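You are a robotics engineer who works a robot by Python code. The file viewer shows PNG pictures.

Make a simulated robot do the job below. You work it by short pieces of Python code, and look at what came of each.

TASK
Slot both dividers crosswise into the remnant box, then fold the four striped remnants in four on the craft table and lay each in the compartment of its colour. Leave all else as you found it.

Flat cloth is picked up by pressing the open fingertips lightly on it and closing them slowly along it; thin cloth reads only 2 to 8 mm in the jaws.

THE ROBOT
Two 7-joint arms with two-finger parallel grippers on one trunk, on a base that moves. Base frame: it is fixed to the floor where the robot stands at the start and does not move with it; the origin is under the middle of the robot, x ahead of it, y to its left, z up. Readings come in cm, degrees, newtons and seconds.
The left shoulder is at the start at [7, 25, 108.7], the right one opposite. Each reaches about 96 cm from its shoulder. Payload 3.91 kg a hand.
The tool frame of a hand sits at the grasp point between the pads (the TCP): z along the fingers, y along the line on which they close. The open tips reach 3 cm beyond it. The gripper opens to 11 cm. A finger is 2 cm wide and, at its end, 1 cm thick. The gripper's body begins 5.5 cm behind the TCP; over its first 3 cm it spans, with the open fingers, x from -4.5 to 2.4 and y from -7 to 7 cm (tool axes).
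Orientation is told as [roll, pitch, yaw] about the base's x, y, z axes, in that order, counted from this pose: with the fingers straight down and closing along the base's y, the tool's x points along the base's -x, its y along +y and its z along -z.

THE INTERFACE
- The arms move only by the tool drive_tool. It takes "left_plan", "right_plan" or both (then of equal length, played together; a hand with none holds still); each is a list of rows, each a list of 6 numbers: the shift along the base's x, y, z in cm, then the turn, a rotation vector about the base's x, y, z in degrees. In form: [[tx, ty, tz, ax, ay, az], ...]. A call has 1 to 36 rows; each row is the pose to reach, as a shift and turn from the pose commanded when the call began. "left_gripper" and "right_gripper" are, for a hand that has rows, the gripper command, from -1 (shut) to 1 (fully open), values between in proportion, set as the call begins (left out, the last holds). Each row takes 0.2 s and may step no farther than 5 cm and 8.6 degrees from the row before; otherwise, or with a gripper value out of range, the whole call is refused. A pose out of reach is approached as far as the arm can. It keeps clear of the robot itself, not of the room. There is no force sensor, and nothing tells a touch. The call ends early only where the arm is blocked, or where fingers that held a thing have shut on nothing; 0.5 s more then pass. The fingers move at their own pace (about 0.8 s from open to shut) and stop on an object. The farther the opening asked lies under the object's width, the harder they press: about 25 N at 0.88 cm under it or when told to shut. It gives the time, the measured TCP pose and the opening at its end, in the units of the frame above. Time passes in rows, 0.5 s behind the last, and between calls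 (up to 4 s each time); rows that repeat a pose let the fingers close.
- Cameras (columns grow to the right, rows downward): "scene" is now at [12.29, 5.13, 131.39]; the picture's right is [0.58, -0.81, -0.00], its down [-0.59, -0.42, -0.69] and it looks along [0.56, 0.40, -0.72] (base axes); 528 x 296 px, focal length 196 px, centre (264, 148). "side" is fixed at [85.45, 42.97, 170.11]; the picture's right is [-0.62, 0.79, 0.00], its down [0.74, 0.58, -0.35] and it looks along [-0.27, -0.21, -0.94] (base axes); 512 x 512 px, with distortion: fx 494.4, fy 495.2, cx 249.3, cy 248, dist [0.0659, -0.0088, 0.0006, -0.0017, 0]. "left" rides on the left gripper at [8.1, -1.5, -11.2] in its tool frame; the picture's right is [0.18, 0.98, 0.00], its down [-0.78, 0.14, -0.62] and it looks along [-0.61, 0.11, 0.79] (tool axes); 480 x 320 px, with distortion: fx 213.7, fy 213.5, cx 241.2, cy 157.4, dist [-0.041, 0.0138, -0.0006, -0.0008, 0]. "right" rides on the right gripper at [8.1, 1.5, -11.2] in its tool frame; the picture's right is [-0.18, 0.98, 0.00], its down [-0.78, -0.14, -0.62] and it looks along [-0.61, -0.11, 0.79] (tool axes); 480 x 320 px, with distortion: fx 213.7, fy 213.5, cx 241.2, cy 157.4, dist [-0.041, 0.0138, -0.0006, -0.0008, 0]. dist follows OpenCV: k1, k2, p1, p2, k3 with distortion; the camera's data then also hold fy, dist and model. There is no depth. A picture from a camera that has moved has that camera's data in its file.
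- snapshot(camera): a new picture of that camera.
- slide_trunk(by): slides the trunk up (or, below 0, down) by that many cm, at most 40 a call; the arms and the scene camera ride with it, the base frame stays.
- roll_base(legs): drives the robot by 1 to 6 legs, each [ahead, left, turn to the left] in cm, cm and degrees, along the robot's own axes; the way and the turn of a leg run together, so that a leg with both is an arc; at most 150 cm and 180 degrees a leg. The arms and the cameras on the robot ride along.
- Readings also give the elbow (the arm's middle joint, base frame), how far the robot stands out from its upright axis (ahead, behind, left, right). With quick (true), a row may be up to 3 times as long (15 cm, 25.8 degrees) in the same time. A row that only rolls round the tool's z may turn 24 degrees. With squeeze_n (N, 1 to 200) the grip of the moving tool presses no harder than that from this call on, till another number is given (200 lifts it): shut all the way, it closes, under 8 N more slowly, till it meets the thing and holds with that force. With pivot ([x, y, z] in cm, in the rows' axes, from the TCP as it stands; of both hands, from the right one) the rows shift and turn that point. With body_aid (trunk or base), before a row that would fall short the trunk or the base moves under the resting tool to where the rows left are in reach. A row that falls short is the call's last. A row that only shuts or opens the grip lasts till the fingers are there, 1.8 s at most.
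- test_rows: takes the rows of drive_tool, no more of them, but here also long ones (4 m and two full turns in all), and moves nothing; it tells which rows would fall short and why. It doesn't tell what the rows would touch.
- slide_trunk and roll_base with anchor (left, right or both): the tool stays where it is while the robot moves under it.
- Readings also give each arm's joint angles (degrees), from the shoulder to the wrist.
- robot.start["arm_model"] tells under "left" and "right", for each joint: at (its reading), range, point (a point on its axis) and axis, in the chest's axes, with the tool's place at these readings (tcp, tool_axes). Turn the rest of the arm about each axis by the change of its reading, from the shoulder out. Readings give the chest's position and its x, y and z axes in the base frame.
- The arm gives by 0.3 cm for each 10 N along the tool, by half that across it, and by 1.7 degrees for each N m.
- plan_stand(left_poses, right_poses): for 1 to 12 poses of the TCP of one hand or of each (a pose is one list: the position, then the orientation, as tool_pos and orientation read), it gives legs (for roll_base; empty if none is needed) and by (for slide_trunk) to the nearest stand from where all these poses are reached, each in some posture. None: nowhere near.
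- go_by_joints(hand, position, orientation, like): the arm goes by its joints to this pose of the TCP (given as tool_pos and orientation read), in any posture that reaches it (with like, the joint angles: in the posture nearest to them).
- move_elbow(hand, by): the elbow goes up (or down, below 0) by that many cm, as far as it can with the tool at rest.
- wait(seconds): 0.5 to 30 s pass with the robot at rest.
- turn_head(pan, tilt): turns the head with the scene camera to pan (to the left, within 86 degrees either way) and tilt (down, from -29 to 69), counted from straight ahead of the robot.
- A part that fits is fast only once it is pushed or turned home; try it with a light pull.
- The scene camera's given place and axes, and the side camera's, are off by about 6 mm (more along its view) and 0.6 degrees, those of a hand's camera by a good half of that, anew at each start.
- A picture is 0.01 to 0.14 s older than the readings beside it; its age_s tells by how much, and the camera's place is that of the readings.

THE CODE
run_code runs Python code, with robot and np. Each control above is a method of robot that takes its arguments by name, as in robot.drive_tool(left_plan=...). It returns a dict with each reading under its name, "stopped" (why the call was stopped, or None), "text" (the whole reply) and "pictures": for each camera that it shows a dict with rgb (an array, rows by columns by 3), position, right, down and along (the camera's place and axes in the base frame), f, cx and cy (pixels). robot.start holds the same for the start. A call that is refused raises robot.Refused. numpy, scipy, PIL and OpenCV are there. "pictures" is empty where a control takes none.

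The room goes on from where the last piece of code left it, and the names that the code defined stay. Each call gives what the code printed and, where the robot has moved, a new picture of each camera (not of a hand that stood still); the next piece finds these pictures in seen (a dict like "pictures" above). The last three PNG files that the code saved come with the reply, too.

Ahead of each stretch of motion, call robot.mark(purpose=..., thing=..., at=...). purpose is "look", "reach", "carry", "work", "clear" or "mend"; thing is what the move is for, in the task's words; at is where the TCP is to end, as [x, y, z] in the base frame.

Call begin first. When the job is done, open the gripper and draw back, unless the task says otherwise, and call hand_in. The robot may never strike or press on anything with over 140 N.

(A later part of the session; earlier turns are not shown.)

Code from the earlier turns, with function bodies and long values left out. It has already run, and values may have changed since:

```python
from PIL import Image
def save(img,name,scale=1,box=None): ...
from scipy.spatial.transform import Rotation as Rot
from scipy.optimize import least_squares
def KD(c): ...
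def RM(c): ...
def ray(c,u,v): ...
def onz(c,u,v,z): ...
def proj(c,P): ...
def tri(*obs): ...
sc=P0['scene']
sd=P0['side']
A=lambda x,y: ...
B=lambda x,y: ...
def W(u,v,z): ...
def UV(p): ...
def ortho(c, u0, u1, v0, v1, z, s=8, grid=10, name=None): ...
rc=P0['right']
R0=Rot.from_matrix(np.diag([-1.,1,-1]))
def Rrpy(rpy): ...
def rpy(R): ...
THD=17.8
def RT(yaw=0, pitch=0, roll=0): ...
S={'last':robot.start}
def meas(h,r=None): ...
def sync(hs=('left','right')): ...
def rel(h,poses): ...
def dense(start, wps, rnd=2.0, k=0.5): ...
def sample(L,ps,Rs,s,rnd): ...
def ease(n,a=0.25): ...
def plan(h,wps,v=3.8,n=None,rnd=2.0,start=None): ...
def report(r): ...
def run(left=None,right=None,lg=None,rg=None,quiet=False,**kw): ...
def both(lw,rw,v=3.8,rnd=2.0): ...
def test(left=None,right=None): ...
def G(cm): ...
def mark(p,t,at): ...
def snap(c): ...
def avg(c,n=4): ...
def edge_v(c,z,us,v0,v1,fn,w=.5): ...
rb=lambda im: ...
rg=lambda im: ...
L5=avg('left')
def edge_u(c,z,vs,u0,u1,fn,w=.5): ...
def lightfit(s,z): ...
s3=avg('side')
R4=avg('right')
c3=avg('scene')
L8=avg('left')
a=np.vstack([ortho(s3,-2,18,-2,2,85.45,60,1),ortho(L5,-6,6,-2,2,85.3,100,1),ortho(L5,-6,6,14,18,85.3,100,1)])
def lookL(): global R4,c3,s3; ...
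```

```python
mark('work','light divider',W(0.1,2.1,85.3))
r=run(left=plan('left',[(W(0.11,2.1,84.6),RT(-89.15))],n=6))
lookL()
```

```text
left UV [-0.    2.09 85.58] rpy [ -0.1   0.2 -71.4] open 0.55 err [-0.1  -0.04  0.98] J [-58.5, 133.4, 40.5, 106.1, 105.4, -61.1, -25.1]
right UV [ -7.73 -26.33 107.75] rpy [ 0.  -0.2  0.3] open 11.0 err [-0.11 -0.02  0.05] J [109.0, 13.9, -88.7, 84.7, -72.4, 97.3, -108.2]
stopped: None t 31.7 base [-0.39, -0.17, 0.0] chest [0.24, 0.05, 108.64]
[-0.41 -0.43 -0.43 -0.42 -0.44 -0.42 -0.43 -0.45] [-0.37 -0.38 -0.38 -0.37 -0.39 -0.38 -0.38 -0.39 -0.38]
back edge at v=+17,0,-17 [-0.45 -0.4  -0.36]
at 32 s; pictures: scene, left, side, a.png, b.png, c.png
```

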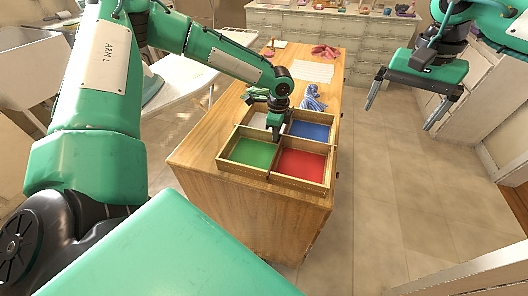

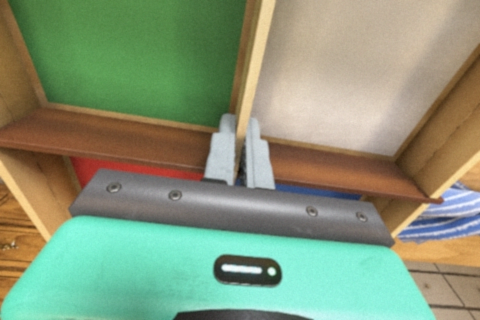

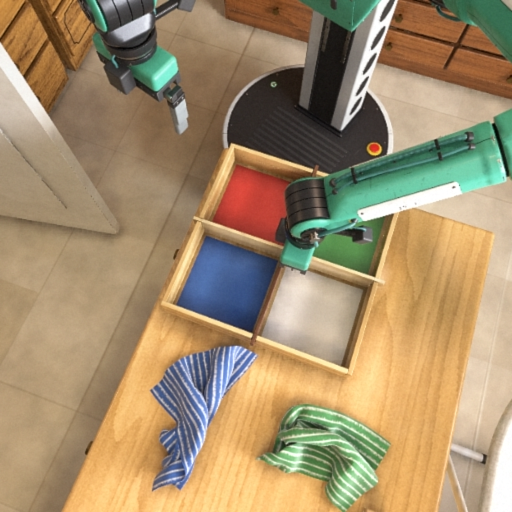

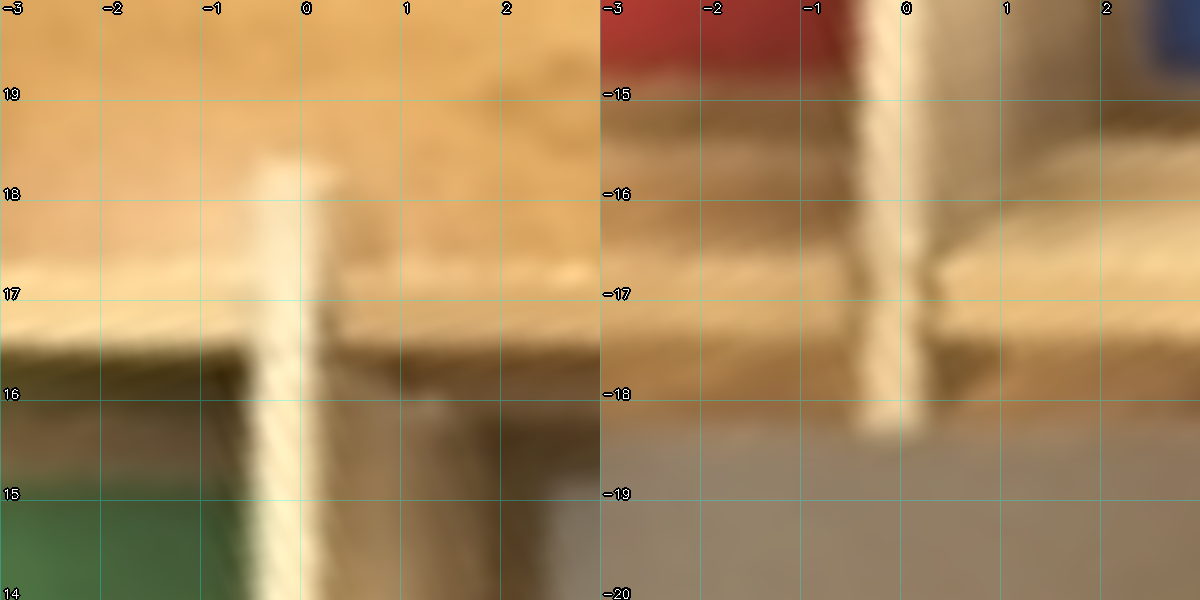

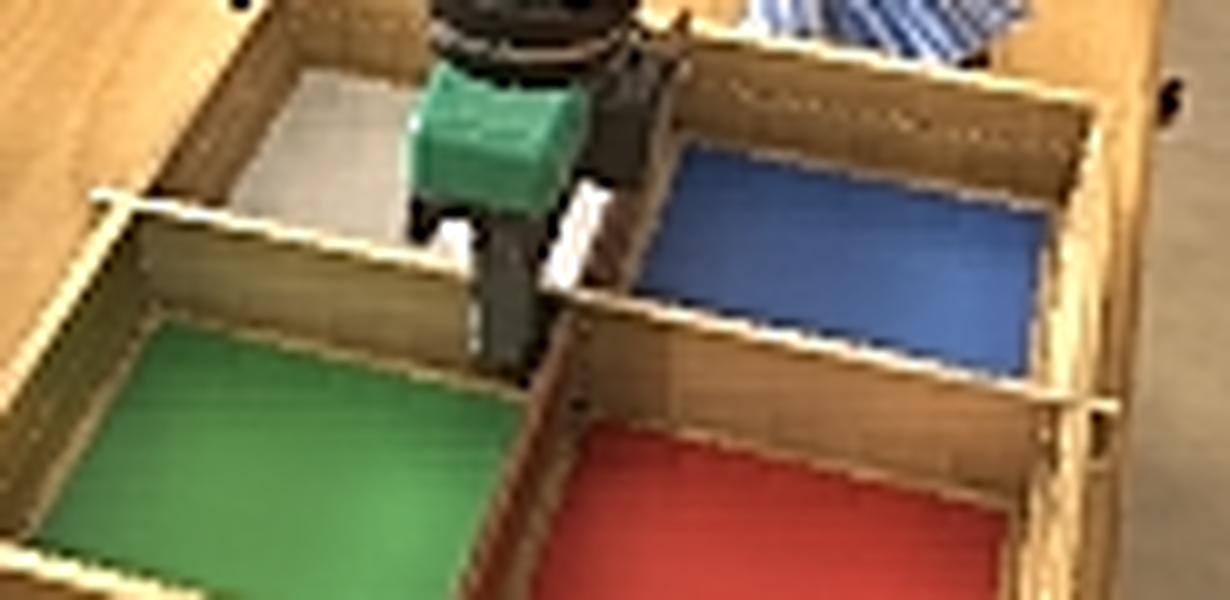

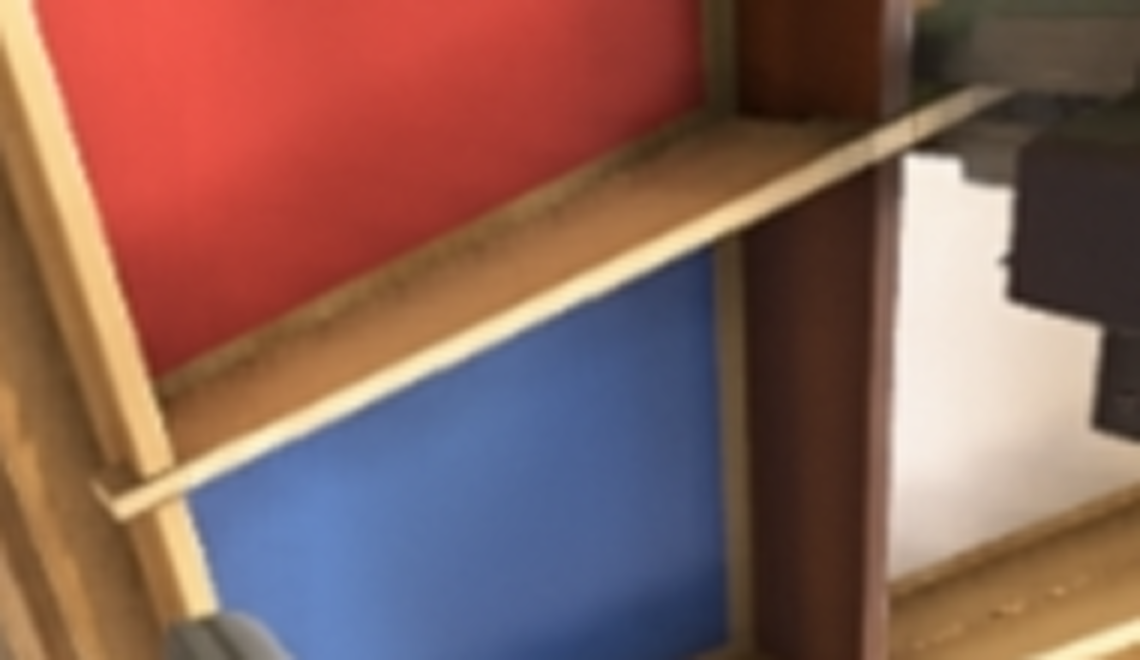

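```python
AM=robot.start['arm_model']
def fk(h,q,pts=False):
    m=AM[h]; R=np.eye(3); t=np.zeros(3); P=[]
    for i in range(7):
        a=np.array(m['axis'][i]);a=a/np.linalg.norm(a); p=np.array(m['point'][i])
        P.append(R@p+t)
        Ri=Rot.from_rotvec(a*np.radians(q[i]-m['at'][i])).as_matrix()
        t=R@(p-Ri@p)+t; R=R@Ri
    tcp=R@np.array(m['tcp'])+t; Rt=R@np.array(m['tool_axes']).T
    return (tcp,Rt,np.array(P)) if pts else (tcp,Rt)
def chest(r=None):
    r=r or S['last']; return np.array(r['chest position'],float),np.array(r['chest axes'],float).T
c0,Rc=chest()
for h in('left','right'):
    t,R=fk(h,S['last'][h+'_joint angles']); print(c0+Rc@t,S['last'][h+'_tool_pos'],rpy(Rot.from_matrix(Rc@R)))
def ik(h,p,R,q0,wq=0.02,elbow=None):
    # p,R in chest frame
    lo,hi=np.array(AM[h]['range']).T
    def f(q):
        t,Rt,P=fk(h,q,True)
        e=[t-p,Rot.from_matrix(Rt@R.T).as_rotvec(degrees=True)*.5,wq*(q-q0)]
        if elbow is not None: e.append(.1*(P[3]-elbow))
        return np.concatenate(e)
    s=least_squares(f,np.clip(q0,lo+1,hi-1),bounds=(lo,hi)); t,Rt,P=fk(h,s.x,True)
    return s.x,np.linalg.norm(t-p),P
for h,sg in(('left',1),('right',-1)):
  print(h,'zero',fk(h,np.zeros(7),True))
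  for pz in([35,20,-25],[38,22,-35],[40,22,-42],[30,22,-20]):
    p=np.array(pz)*[1,sg,1]
    q,e,P=ik(h,p,R0.as_matrix(),np.array(AM[h]['at']),wq=.001,elbow=np.array([0,sg*35,-35]))
    print(p,q.round(),round(e,2),P[3].round())
```

```text
[55.9  30.95 85.84] [56.21, 31.09, 85.58] [  0.09   0.22 -71.27]
[ 57.17   1.47 107.95] [57.54, 1.67, 107.75] [ 0.04 -0.41  0.34]
left zero (array([  6.96,  24.99, -95.9 ]), array([[-1., -0.,  0.],
       [-0.,  1.,  0.],
       [-0.,  0., -1.]]), array([[  6.65,  17.25,   0.09],
       [  6.65,  24.81,   0.1 ],
       [  6.68,  24.83, -11.9 ],
       [  8.78,  24.88, -39.89],
       [  6.82,  24.9 , -51.73],
       [  6.9 ,  24.95, -76.89],
       [  6.91,  24.96, -82.4 ]]))
[ 35  20 -25] [  37.   46.  -46.  142.   68. -115.   76.] 0.39 [ 25.  53. -22.]
[ 38  22 -35] [  13.   37.  -31.  132.   44. -115.   52.] 0.33 [ 16.  48. -31.]
[ 40  22 -42] [   2.   21.  -19.  123.   23. -115.   30.] 0.2 [ 10.  38. -37.]
[ 30  22 -20] [  47.   51.  -46.  144.   85. -115.   83.] 2.98 [ 27.  55. -17.]
right zero (array([  6.97, -25.01, -95.98]), array([[-1., -0.,  0.],
       [ 0.,  1.,  0.],
       [-0.,  0., -1.]]), array([[  6.65, -17.63,   0.02],
       [  6.65, -25.19,   0.01],
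       [  6.69, -25.17, -11.99],
       [  8.79, -25.12, -39.99],
       [  6.83, -25.09, -51.83],
       [  6.91, -25.05, -76.99],
       [  6.93, -25.03, -82.49]]))
[ 35 -20 -25] [  38.   46.  -47.  141. -112.  115. -103.] 0.39 [ 26. -53. -22.]
[ 38 -22 -35] [  14.   37.  -32.  132. -136.  115. -127.] 0.34 [ 16. -49. -31.]
[ 40 -22 -42] [   2.   21.  -20.  123. -157.  115. -149.] 0.22 [ 10. -39. -37.]
[ 30 -22 -20] [ 48.  50. -47. 144. -95. 115. -96.] 2.95 [ 27. -55. -17.]
at 32 s; pictures: none, as the robot has not moved
```

```python
mark('clear','light divider',[45,28,97])
pl=[(W(0.11,2.1,85.4),RT(-89.15))]
pl+=plan('left',[(W(0,2.1,94),RT(-89.15)),(np.array([46,30,97]),RT(-THD))],start=pl[0],v=4)
r=run(left=pl,lg=G(3.5))
mark('look','way round the table',[46,30,97])
r=robot.turn_head(pan=80,tilt=30); S['last']=r
H1=avg('scene',2); save(H1['rgb'],'a.png',3)
```

```text
left UV [-10.19   4.18  97.15] rpy [-0.   0.2 -0.1] open 3.54 err [-0.13 -0.03  0.15] J [-32.5, 128.8, 32.8, 124.3, 114.3, -68.0, 50.9]
right UV [ -7.62 -26.31 107.73] rpy [-0.1 -0.2  0.3] open 11.0 err [-0.01  0.03  0.03] J [109.1, 13.9, -88.7, 84.7, -72.3, 97.3, -108.2]
stopped: None t 35.1 base [-0.39, -0.17, 0.0] chest [0.39, 0.15, 108.55]
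at 37 s; pictures: scene, left, side, a.png
```

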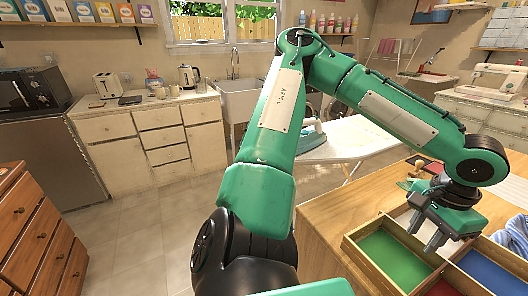

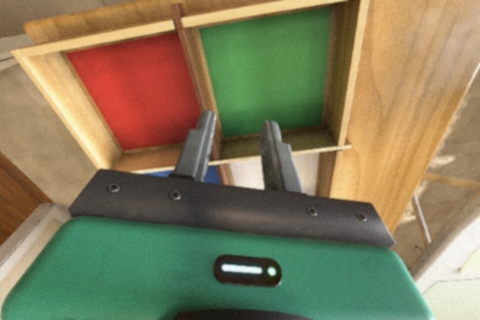

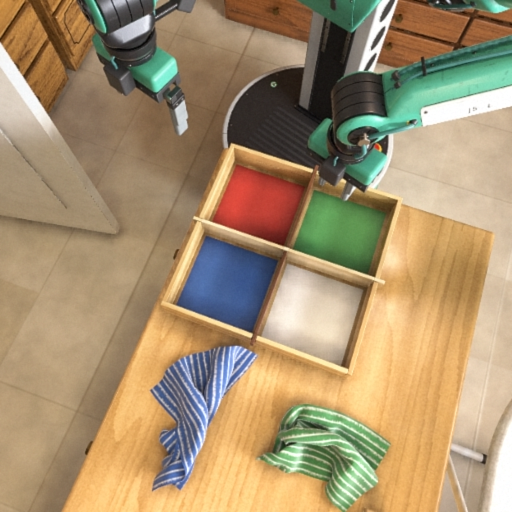

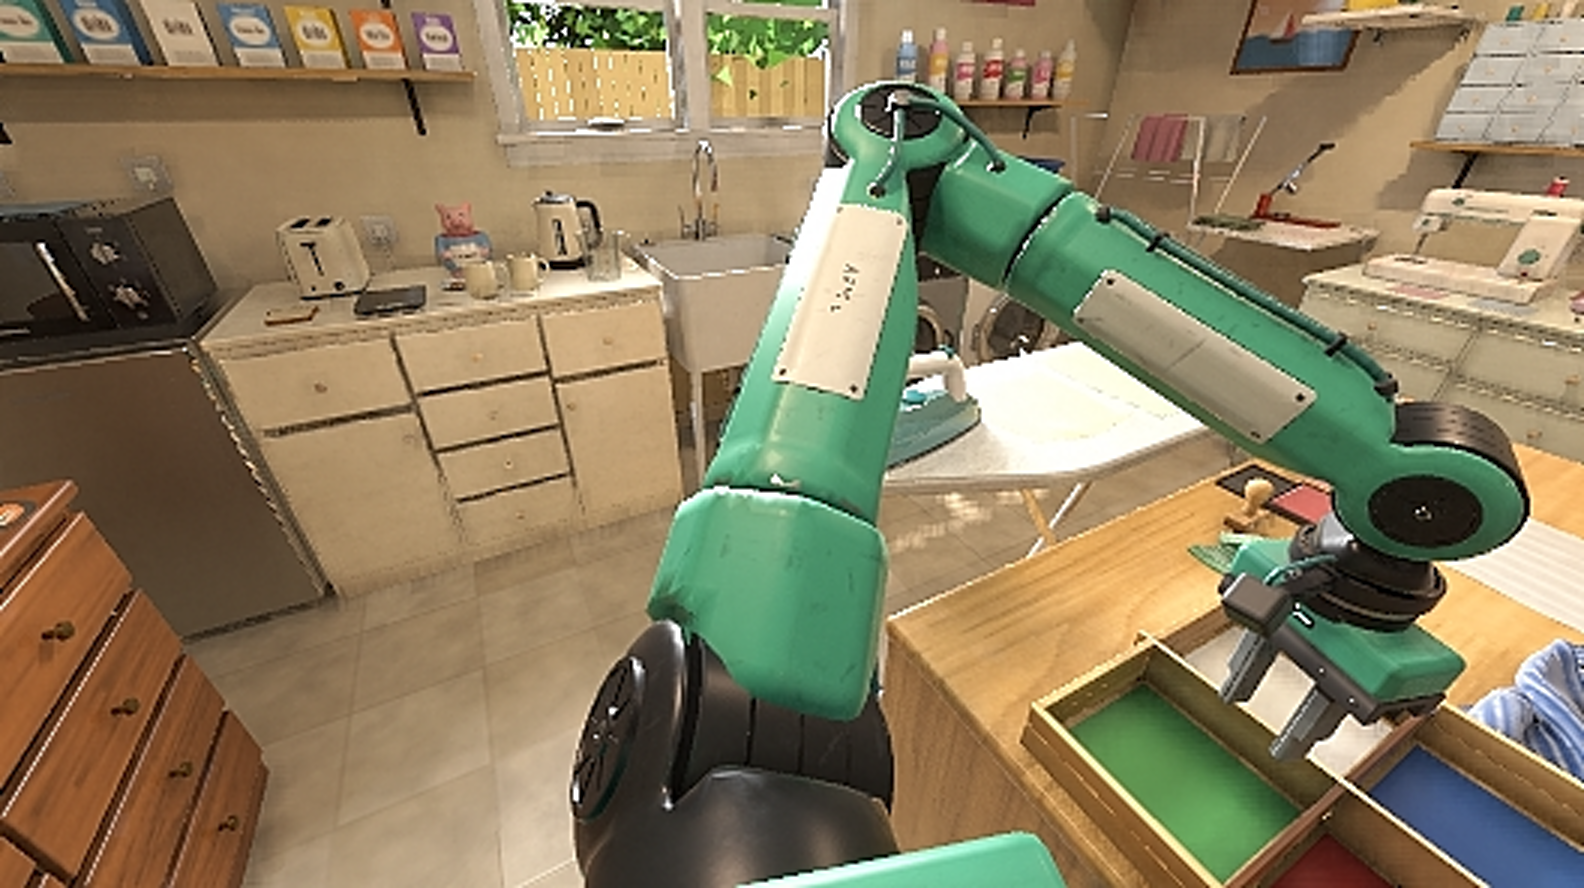

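```python
ortho(H1,-160,300,-40,280,0,3,20,'a.png')
ortho(H1,-60,240,0,180,88,4,20,'b.png')
ortho(sc,-60,240,-20,180,88,4,20,'c.png')
C=lambda c,x,y:(c,(x+.5)/3-.5,(y+.5)/3-.5)
for nm,o in {'board far-right corner':(C(sc,773,100),),'board near tip':(C(sc,335,395),C(H1,885,485))}.items():
    for z in (80,85,90): print(nm,z,UV(onz(*o[0],z)))
p,e=tri((sd,487,470),C(sc,0,0)) if False else (None,None)
```

```text
board far-right corner 80 [118.71  50.27  80.  ]
board far-right corner 85 [102.32  44.48  85.  ]
board far-right corner 90 [85.93 38.7  90.  ]
board near tip 80 [-12.86  65.71  80.  ]
board near tip 85 [-16.45  58.42  85.  ]
board near tip 90 [-20.04  51.13  90.  ]
at 37 s; pictures: a.png, b.png, c.png
```

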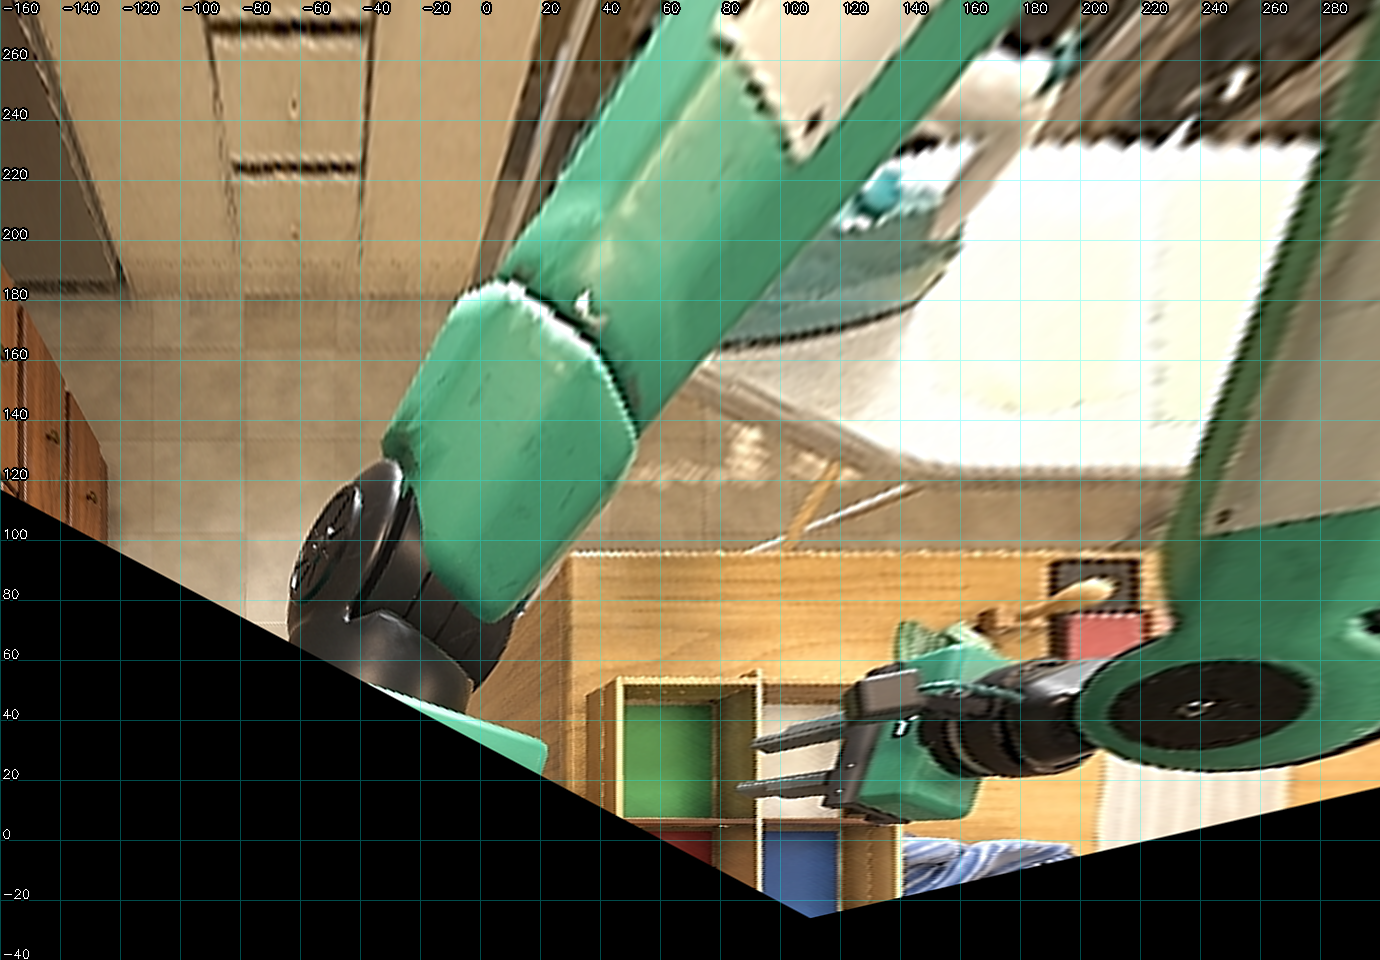

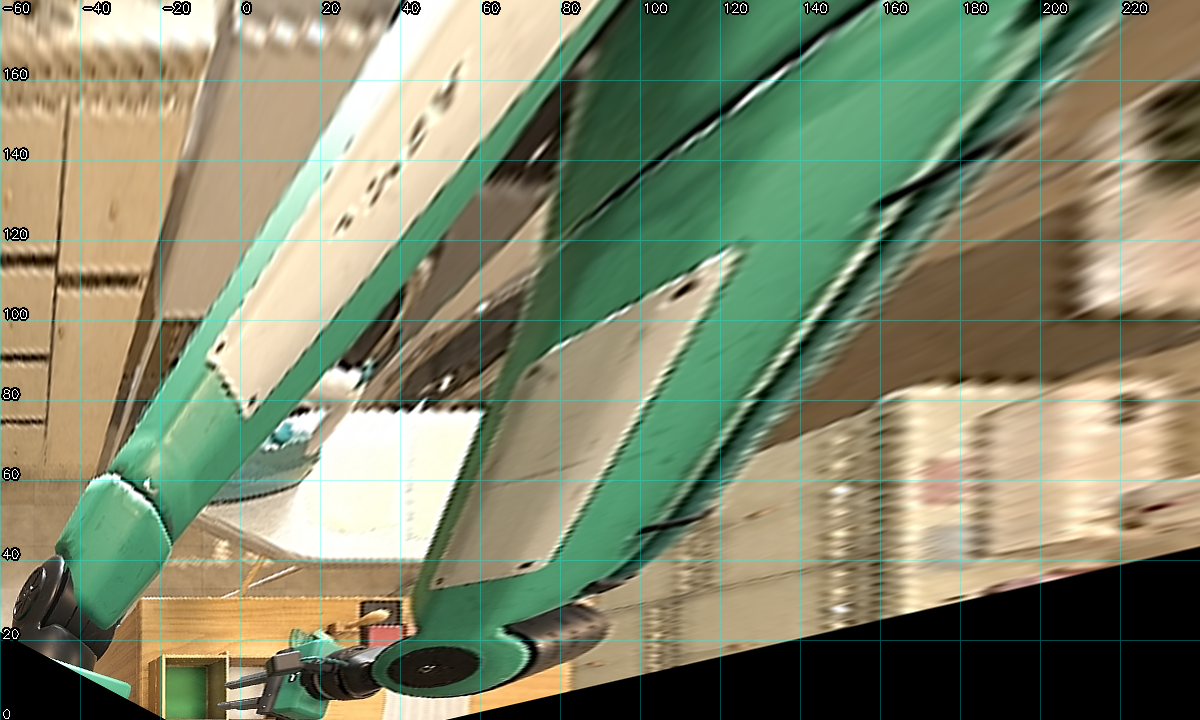

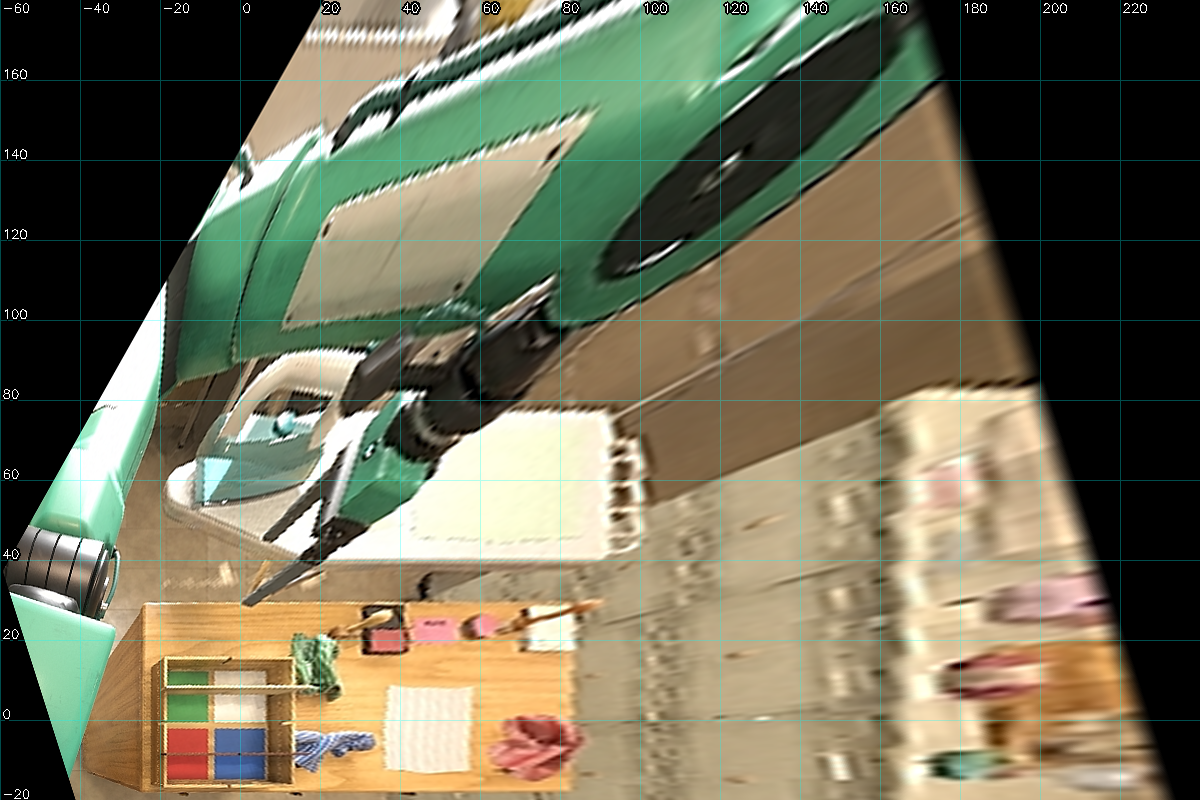

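```python
mark('clear','way round the table',[38,12,106])
r=robot.slide_trunk(by=36,anchor='both'); S['last']=r; print(r['text'])
sync()
c0,Rc=chest()
for h,sg in(('left',1),('right',-1)):
    q,e,P=ik(h,np.array([38,sg*12,-41.]),Rrpy([0,-8,0]).as_matrix(),np.array([0,20,-30,123,23,-110,30.]),wq=.001,elbow=np.array([0,sg*28,-40]))
    print(h,q.round(),e,P[3].round(),P[5].round())
```

```text
clock: 40.9
left_tool_pos: [45.9, 29.92, 97.07]
left_orientation: [0.1, -0.1, 0.0]
left_opening: 3.54
left_joint angles: [-64.1, 136.9, 25.7, 120.0, 83.9, -41.4, 68.8]
left_elbow: [34.59, 51.7, 144.19]
left hand out of reach, approached as far as the arm can: row 1
right_tool_pos: [57.64, 1.69, 107.7]
right_orientation: [0.1, -0.1, 0.4]
right_opening: 11.0
right_joint angles: [91.8, 14.7, -100.9, 90.8, -88.7, 79.3, -104.6]
right_elbow: [46.19, -33.31, 133.59]
trunk travel left (down, up): [-76.5, 17.5]
robot x, y, heading: [-0.39, -0.17, 0.0]
stands out: [62.0, 29.0, 60.0, 40.0]
chest position: [0.56, 0.16, 132.77]
chest axes: [[1.0, 0.0, -0.0041], [0.0, 1.0, -0.0011], [0.0041, 0.0011, 1.0]]
head pan, tilt: [80.0, 30.1]
left [  -4.    2.  -24.  126.   -3. -114.   23.] 0.07135965673720462 [  6.  25. -40.] [ 35.  12. -22.]
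right [  -4.    2.  -24.  126.   -4. -114.   23.] 0.07195588573298839 [  6. -25. -40.] [ 35. -12. -22.]
at 41 s; pictures: scene, side
```

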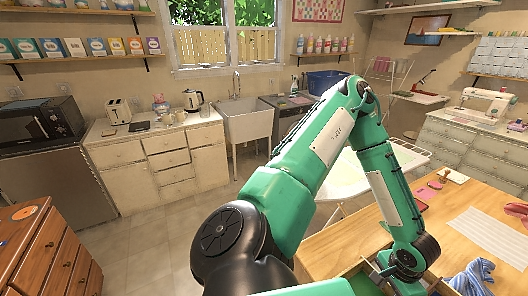

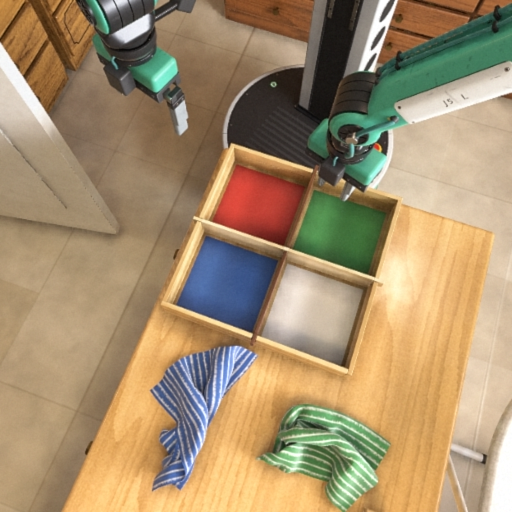

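```python
r=robot.slide_trunk(by=12); S['last']=r; sync()
zc=r['chest position'][2]; print(zc)
mark('clear','way round the table',[38,13,zc-41])
try:
    r=robot.go_by_joints(hand='left',position=[38,13,zc-41],orientation=[0,-10,0],like=[-4,4,-24,125,0,-111,23]); S['last']=r; sync(); report(r)
    mark('clear','way round the table',[38,-13,zc-41])
    r=robot.go_by_joints(hand='right',position=[38,-13,zc-41],orientation=[0,-10,0],like=[-4,4,-24,125,0,-111,23]); S['last']=r; sync(); print(r['text'])
except robot.Refused as e: print('refused',e)
H2=avg('scene',2); save(H2['rgb'],'a.png',3)
ortho(H2,-160,300,-40,280,0,3,20,'b.png')
ortho(H2,-60,240,0,220,86,4,20,'c.png')
```

```text
145.03
left UV [-22.86  -9.59 103.98] rpy [  0.  -10.1   0. ] open 3.54 err [0. 0. 0.] J [-5.3, 4.6, -24.9, 128.5, -2.7, -112.5, 24.1]
right UV [ -7.66 -26.43 119.67] rpy [ 0.1 -0.1  0.4] open 11.0 err [0. 0. 0.] J [91.5, 14.6, -100.9, 90.5, -88.9, 79.2, -104.7]
stopped: None t 49.2 base [-0.39, -0.17, 0.0] chest [0.45, 0.01, 144.95]
clock: 54.7
left_tool_pos: [38.02, 12.98, 103.95]
left_orientation: [0.0, -10.1, 0.0]
left_opening: 3.54
left_joint angles: [-5.1, 4.5, -24.8, 128.2, -2.6, -112.5, 24.1]
left_elbow: [5.31, 27.29, 105.0]
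right_tool_pos: [37.99, -12.95, 104.02]
right_orientation: [0.0, -10.1, -0.1]
right_opening: 11.0
right_joint angles: [-5.1, 4.5, -24.8, 128.3, -2.6, -112.5, 24.1]
right_elbow: [5.29, -27.32, 104.99]
trunk travel left (down, up): [-88.5, 5.5]
robot x, y, heading: [-0.39, -0.17, 0.0]
stands out: [42.0, 29.0, 35.0, 35.0]
chest position: [0.25, 0.01, 144.93]
chest axes: [[1.0, -0.0001, -0.0017], [0.0001, 1.0, 0.0], [0.0017, 0.0, 1.0]]
head pan, tilt: [80.0, 30.1]
at 55 s; pictures: scene, right, left, side, a.png, b.png, c.png
```

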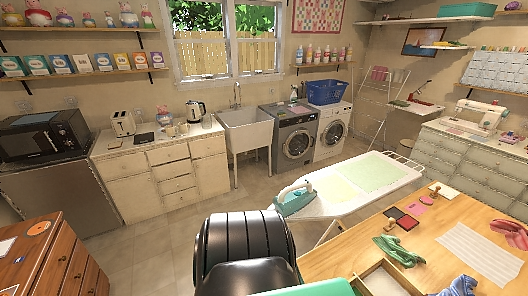

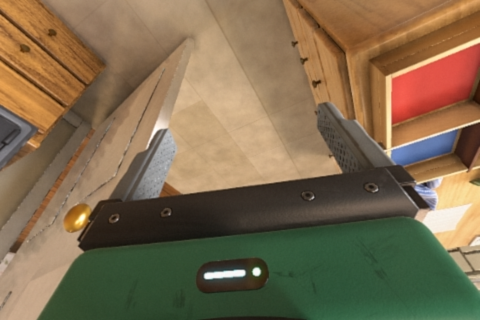

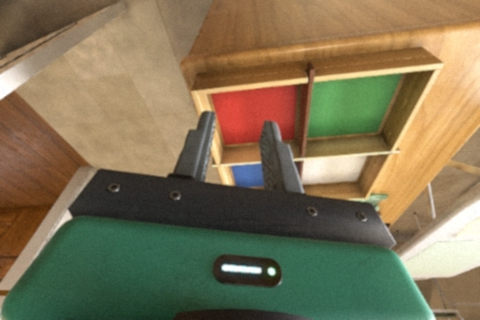

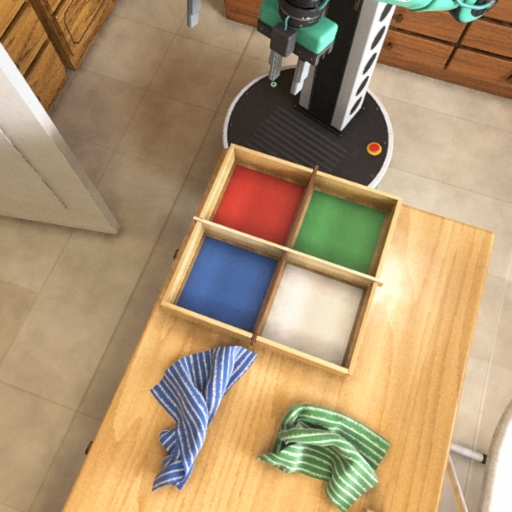

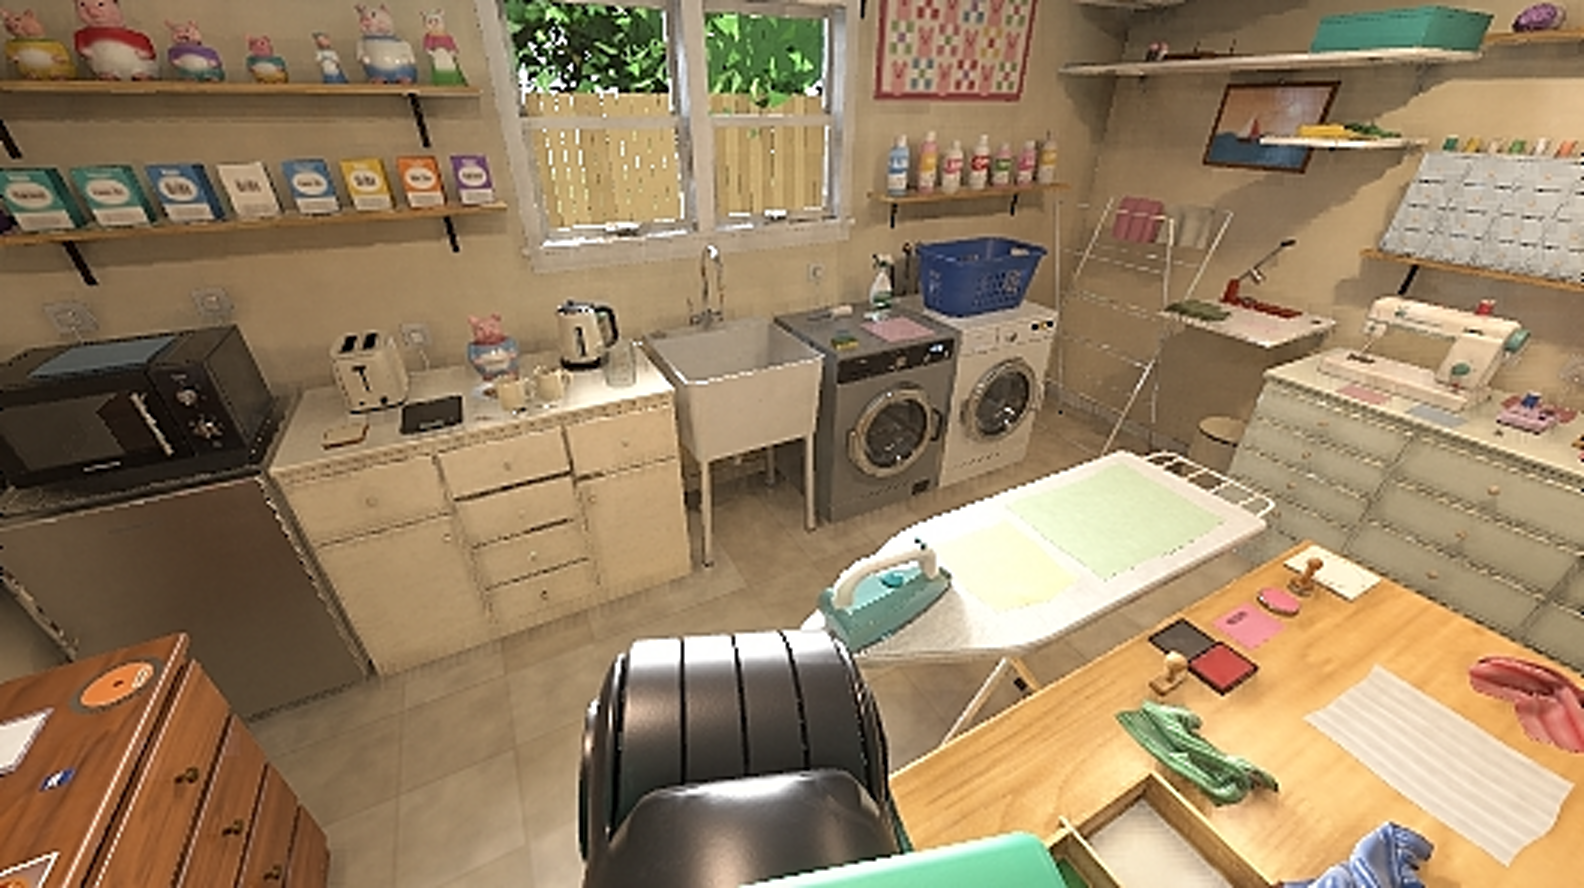

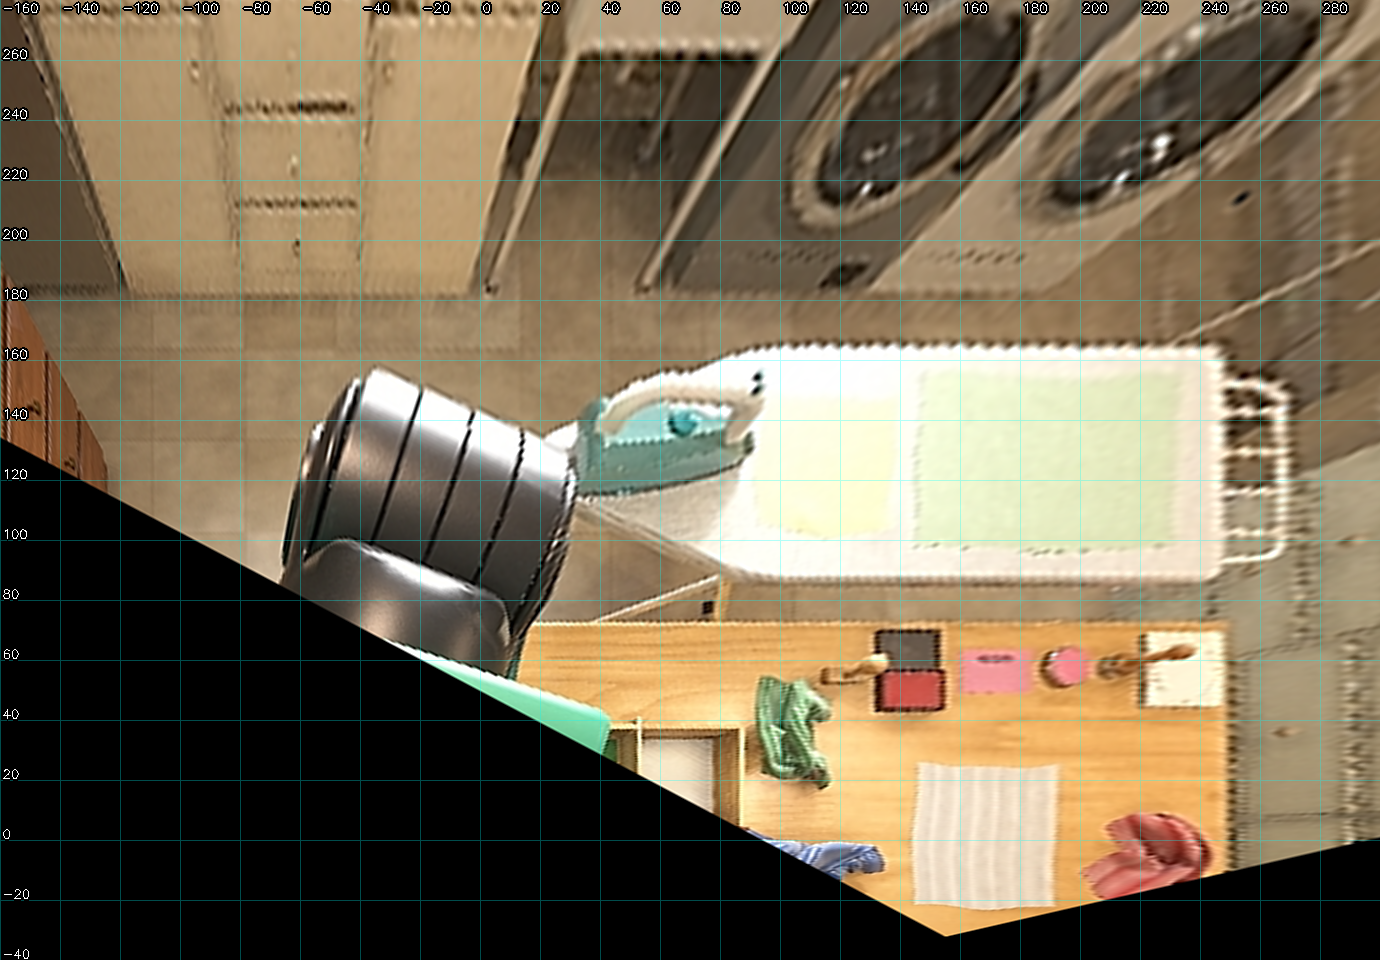

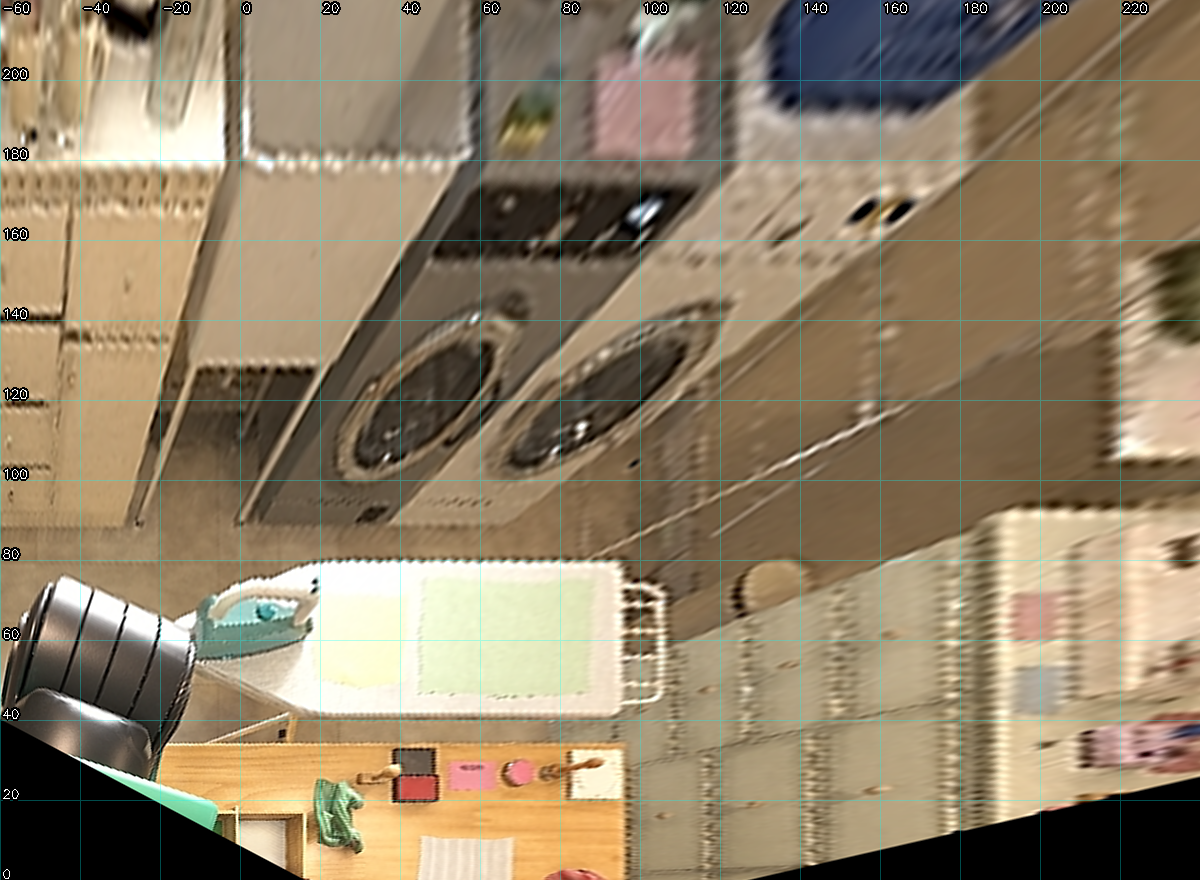

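```python
def basepose(r=None):
    x,y,h=(r or S['last'])['robot x, y, heading']; q=UV([x,y,0]); return np.array([q[0],q[1],h-THD])
def legs_to(wps,start=None):
    c=basepose() if start is None else np.array(start,float); out=[]
    for w in wps:
        w=np.array(w,float); a=np.radians(c[2]); d=np.array([[np.cos(a),np.sin(a)],[-np.sin(a),np.cos(a)]])@(w[:2]-c[:2]); th=np.radians(w[2]-c[2])
        if abs(th)>1e-4:
            V=np.array([[np.sin(th),-(1-np.cos(th))],[1-np.cos(th),np.sin(th)]])/th; d=np.linalg.solve(V,d)
        out.append([round(float(d[0]),1),round(float(d[1]),1),round(float(w[2]-c[2]),1)]); c=w
    return out
lg_=legs_to([(-68,95,0),(-35,130,0)]);print(basepose(),lg_)
mark('reach','remnants (driving round to the table front)',W(3,130,104))
r=robot.roll_base(legs=lg_); S['last']=r; sync(); print(basepose(),r['stopped'])
b=basepose()
if not r['stopped'] and abs(b[1]-130)<8 and abs(b[2])<4:
    mark('reach','remnants (driving round to the table front)',W(175,125,104))
    r=robot.roll_base(legs=legs_to([(50,130,0),(135,128,0)])); S['last']=r; sync(); print(basepose(),r['stopped'])
    mark('look','way round the table',W(175,125,104))
    r=robot.turn_head(pan=-70,tilt=42); S['last']=r
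H3=avg('scene',2); save(H3['rgb'],'a.png',3)
ortho(H3,-20,280,-180,140,0,3,20,'b.png')
```

```text
[-63.45 -10.37 -17.8 ] [[-20.9, 103.8, 17.8], [33.0, 35.0, 0.0]]
[-33.75 131.67   0.2 ] None
[132.66 125.51  -1.  ] None
at 75 s; pictures: scene, right, left, side, a.png, b.png
```

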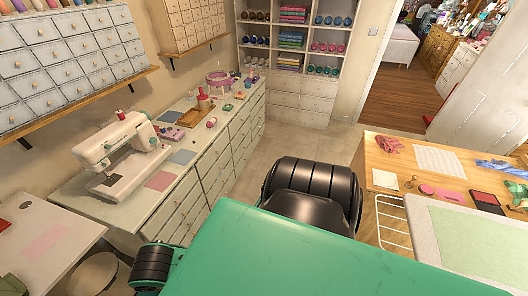

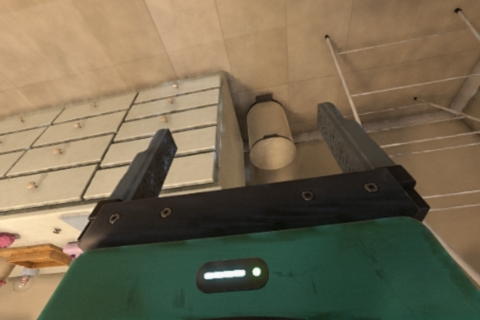

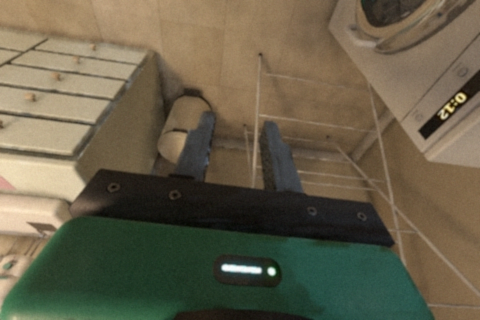

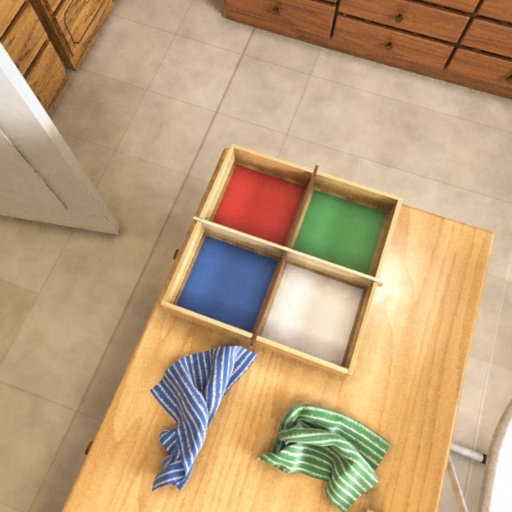

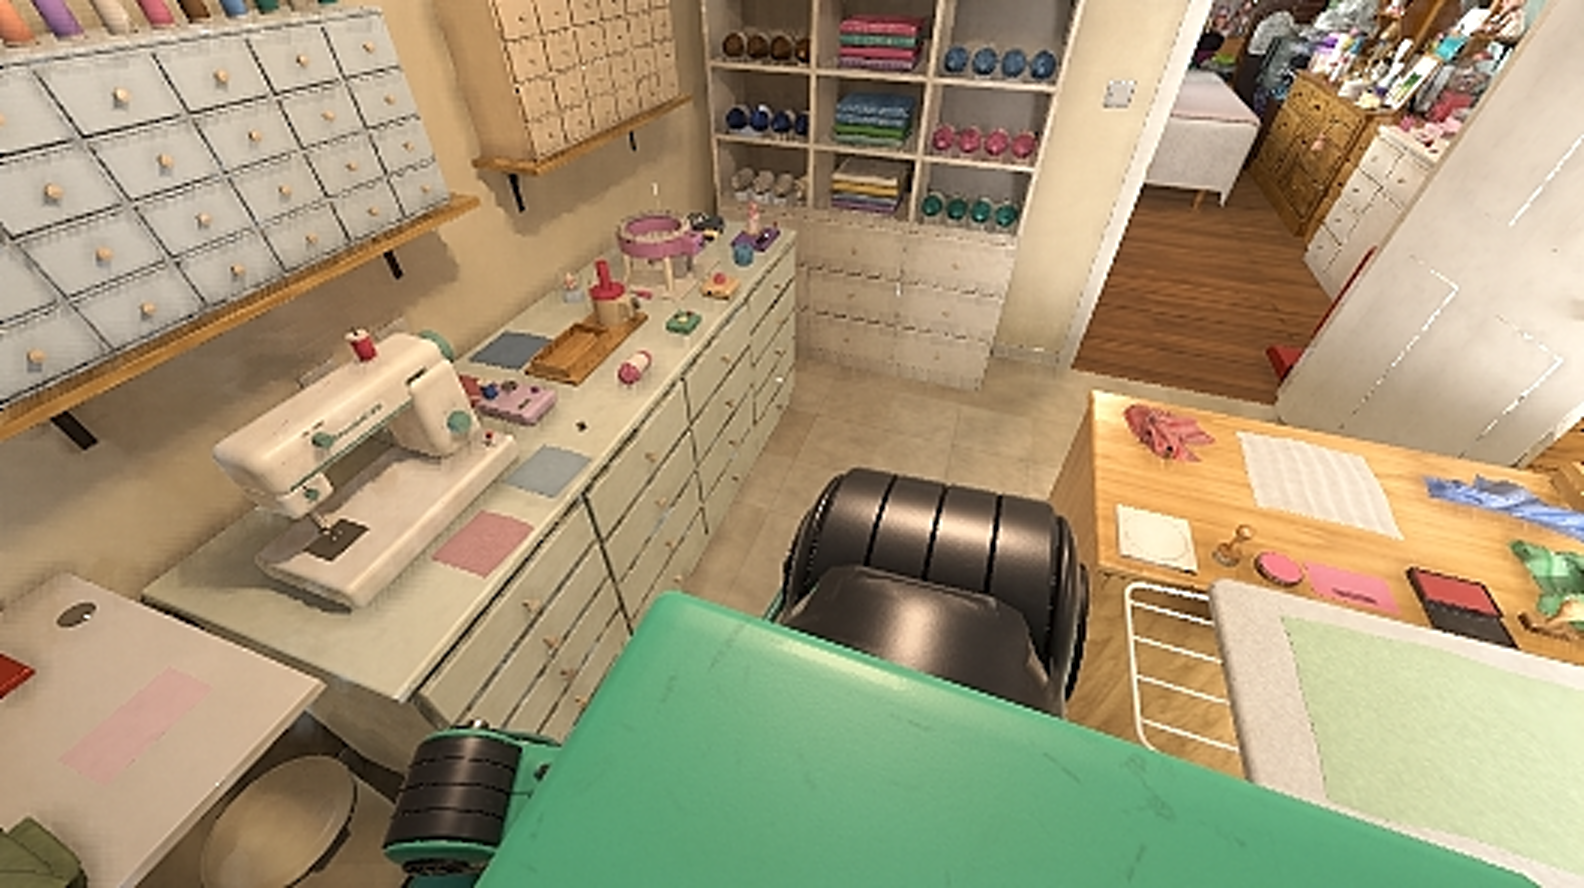

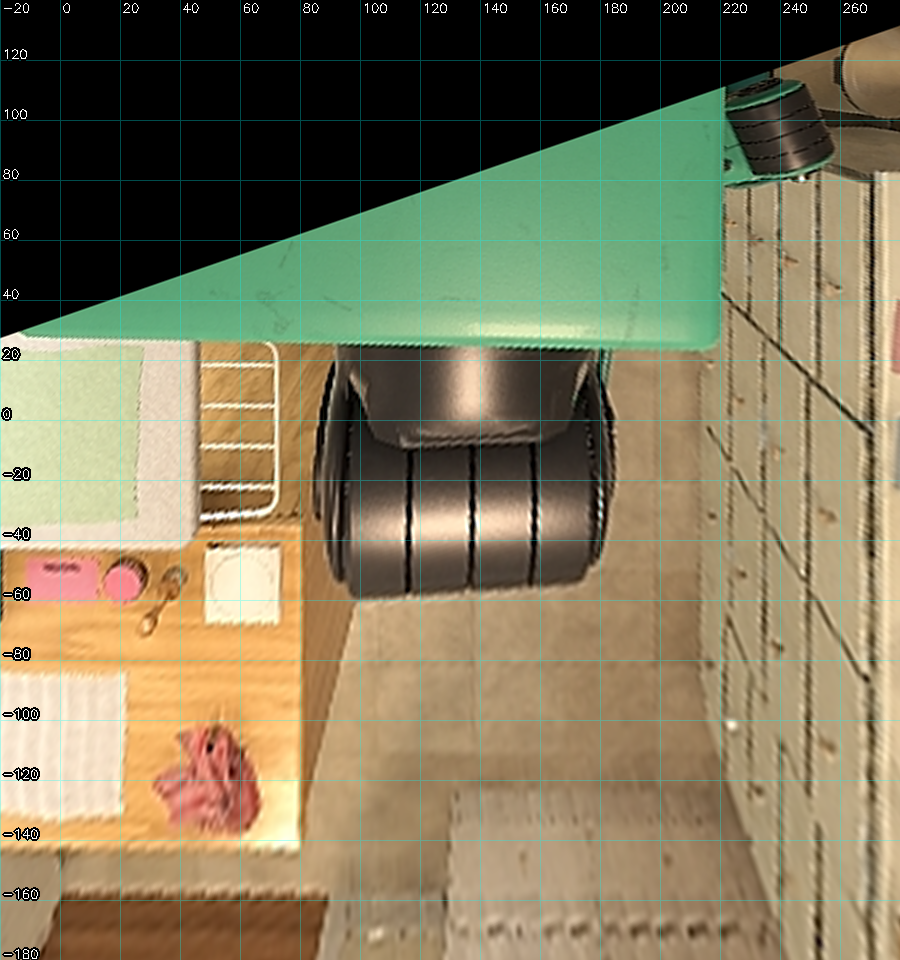

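```python
lg_=legs_to([(153,102,0),(153,-30,0),(122,-66,90)]);print(lg_)
mark('reach','white remnant (driving to the table front)',W(122,-28,104))
r=robot.roll_base(legs=lg_); S['last']=r; sync(); print(basepose(),r['stopped'])
if not r['stopped']:
    mark('reach','white remnant (driving to the table front)',W(62,-18,104))
    r=robot.roll_base(legs=legs_to([(90,-60,90),(62,-55.5,90)])); S['last']=r; sync(); print(basepose(),r['stopped'])
    r=robot.turn_head(pan=0,tilt=58); S['last']=r
H4=avg('scene'); save(H4['rgb'],'a.png',3)
ortho(H4,10,112,-25,40,80,14,5,'b.png')
```

```text
[[20.5, -23.3, 1.0], [0.0, -132.0, 0.0], [-52.6, -3.9, 90.0]]
[120.74 -65.39  90.2 ] None
[ 61.79 -55.65  90.3 ] None
at 93 s; pictures: scene, right, left, side, a.png, b.png
```

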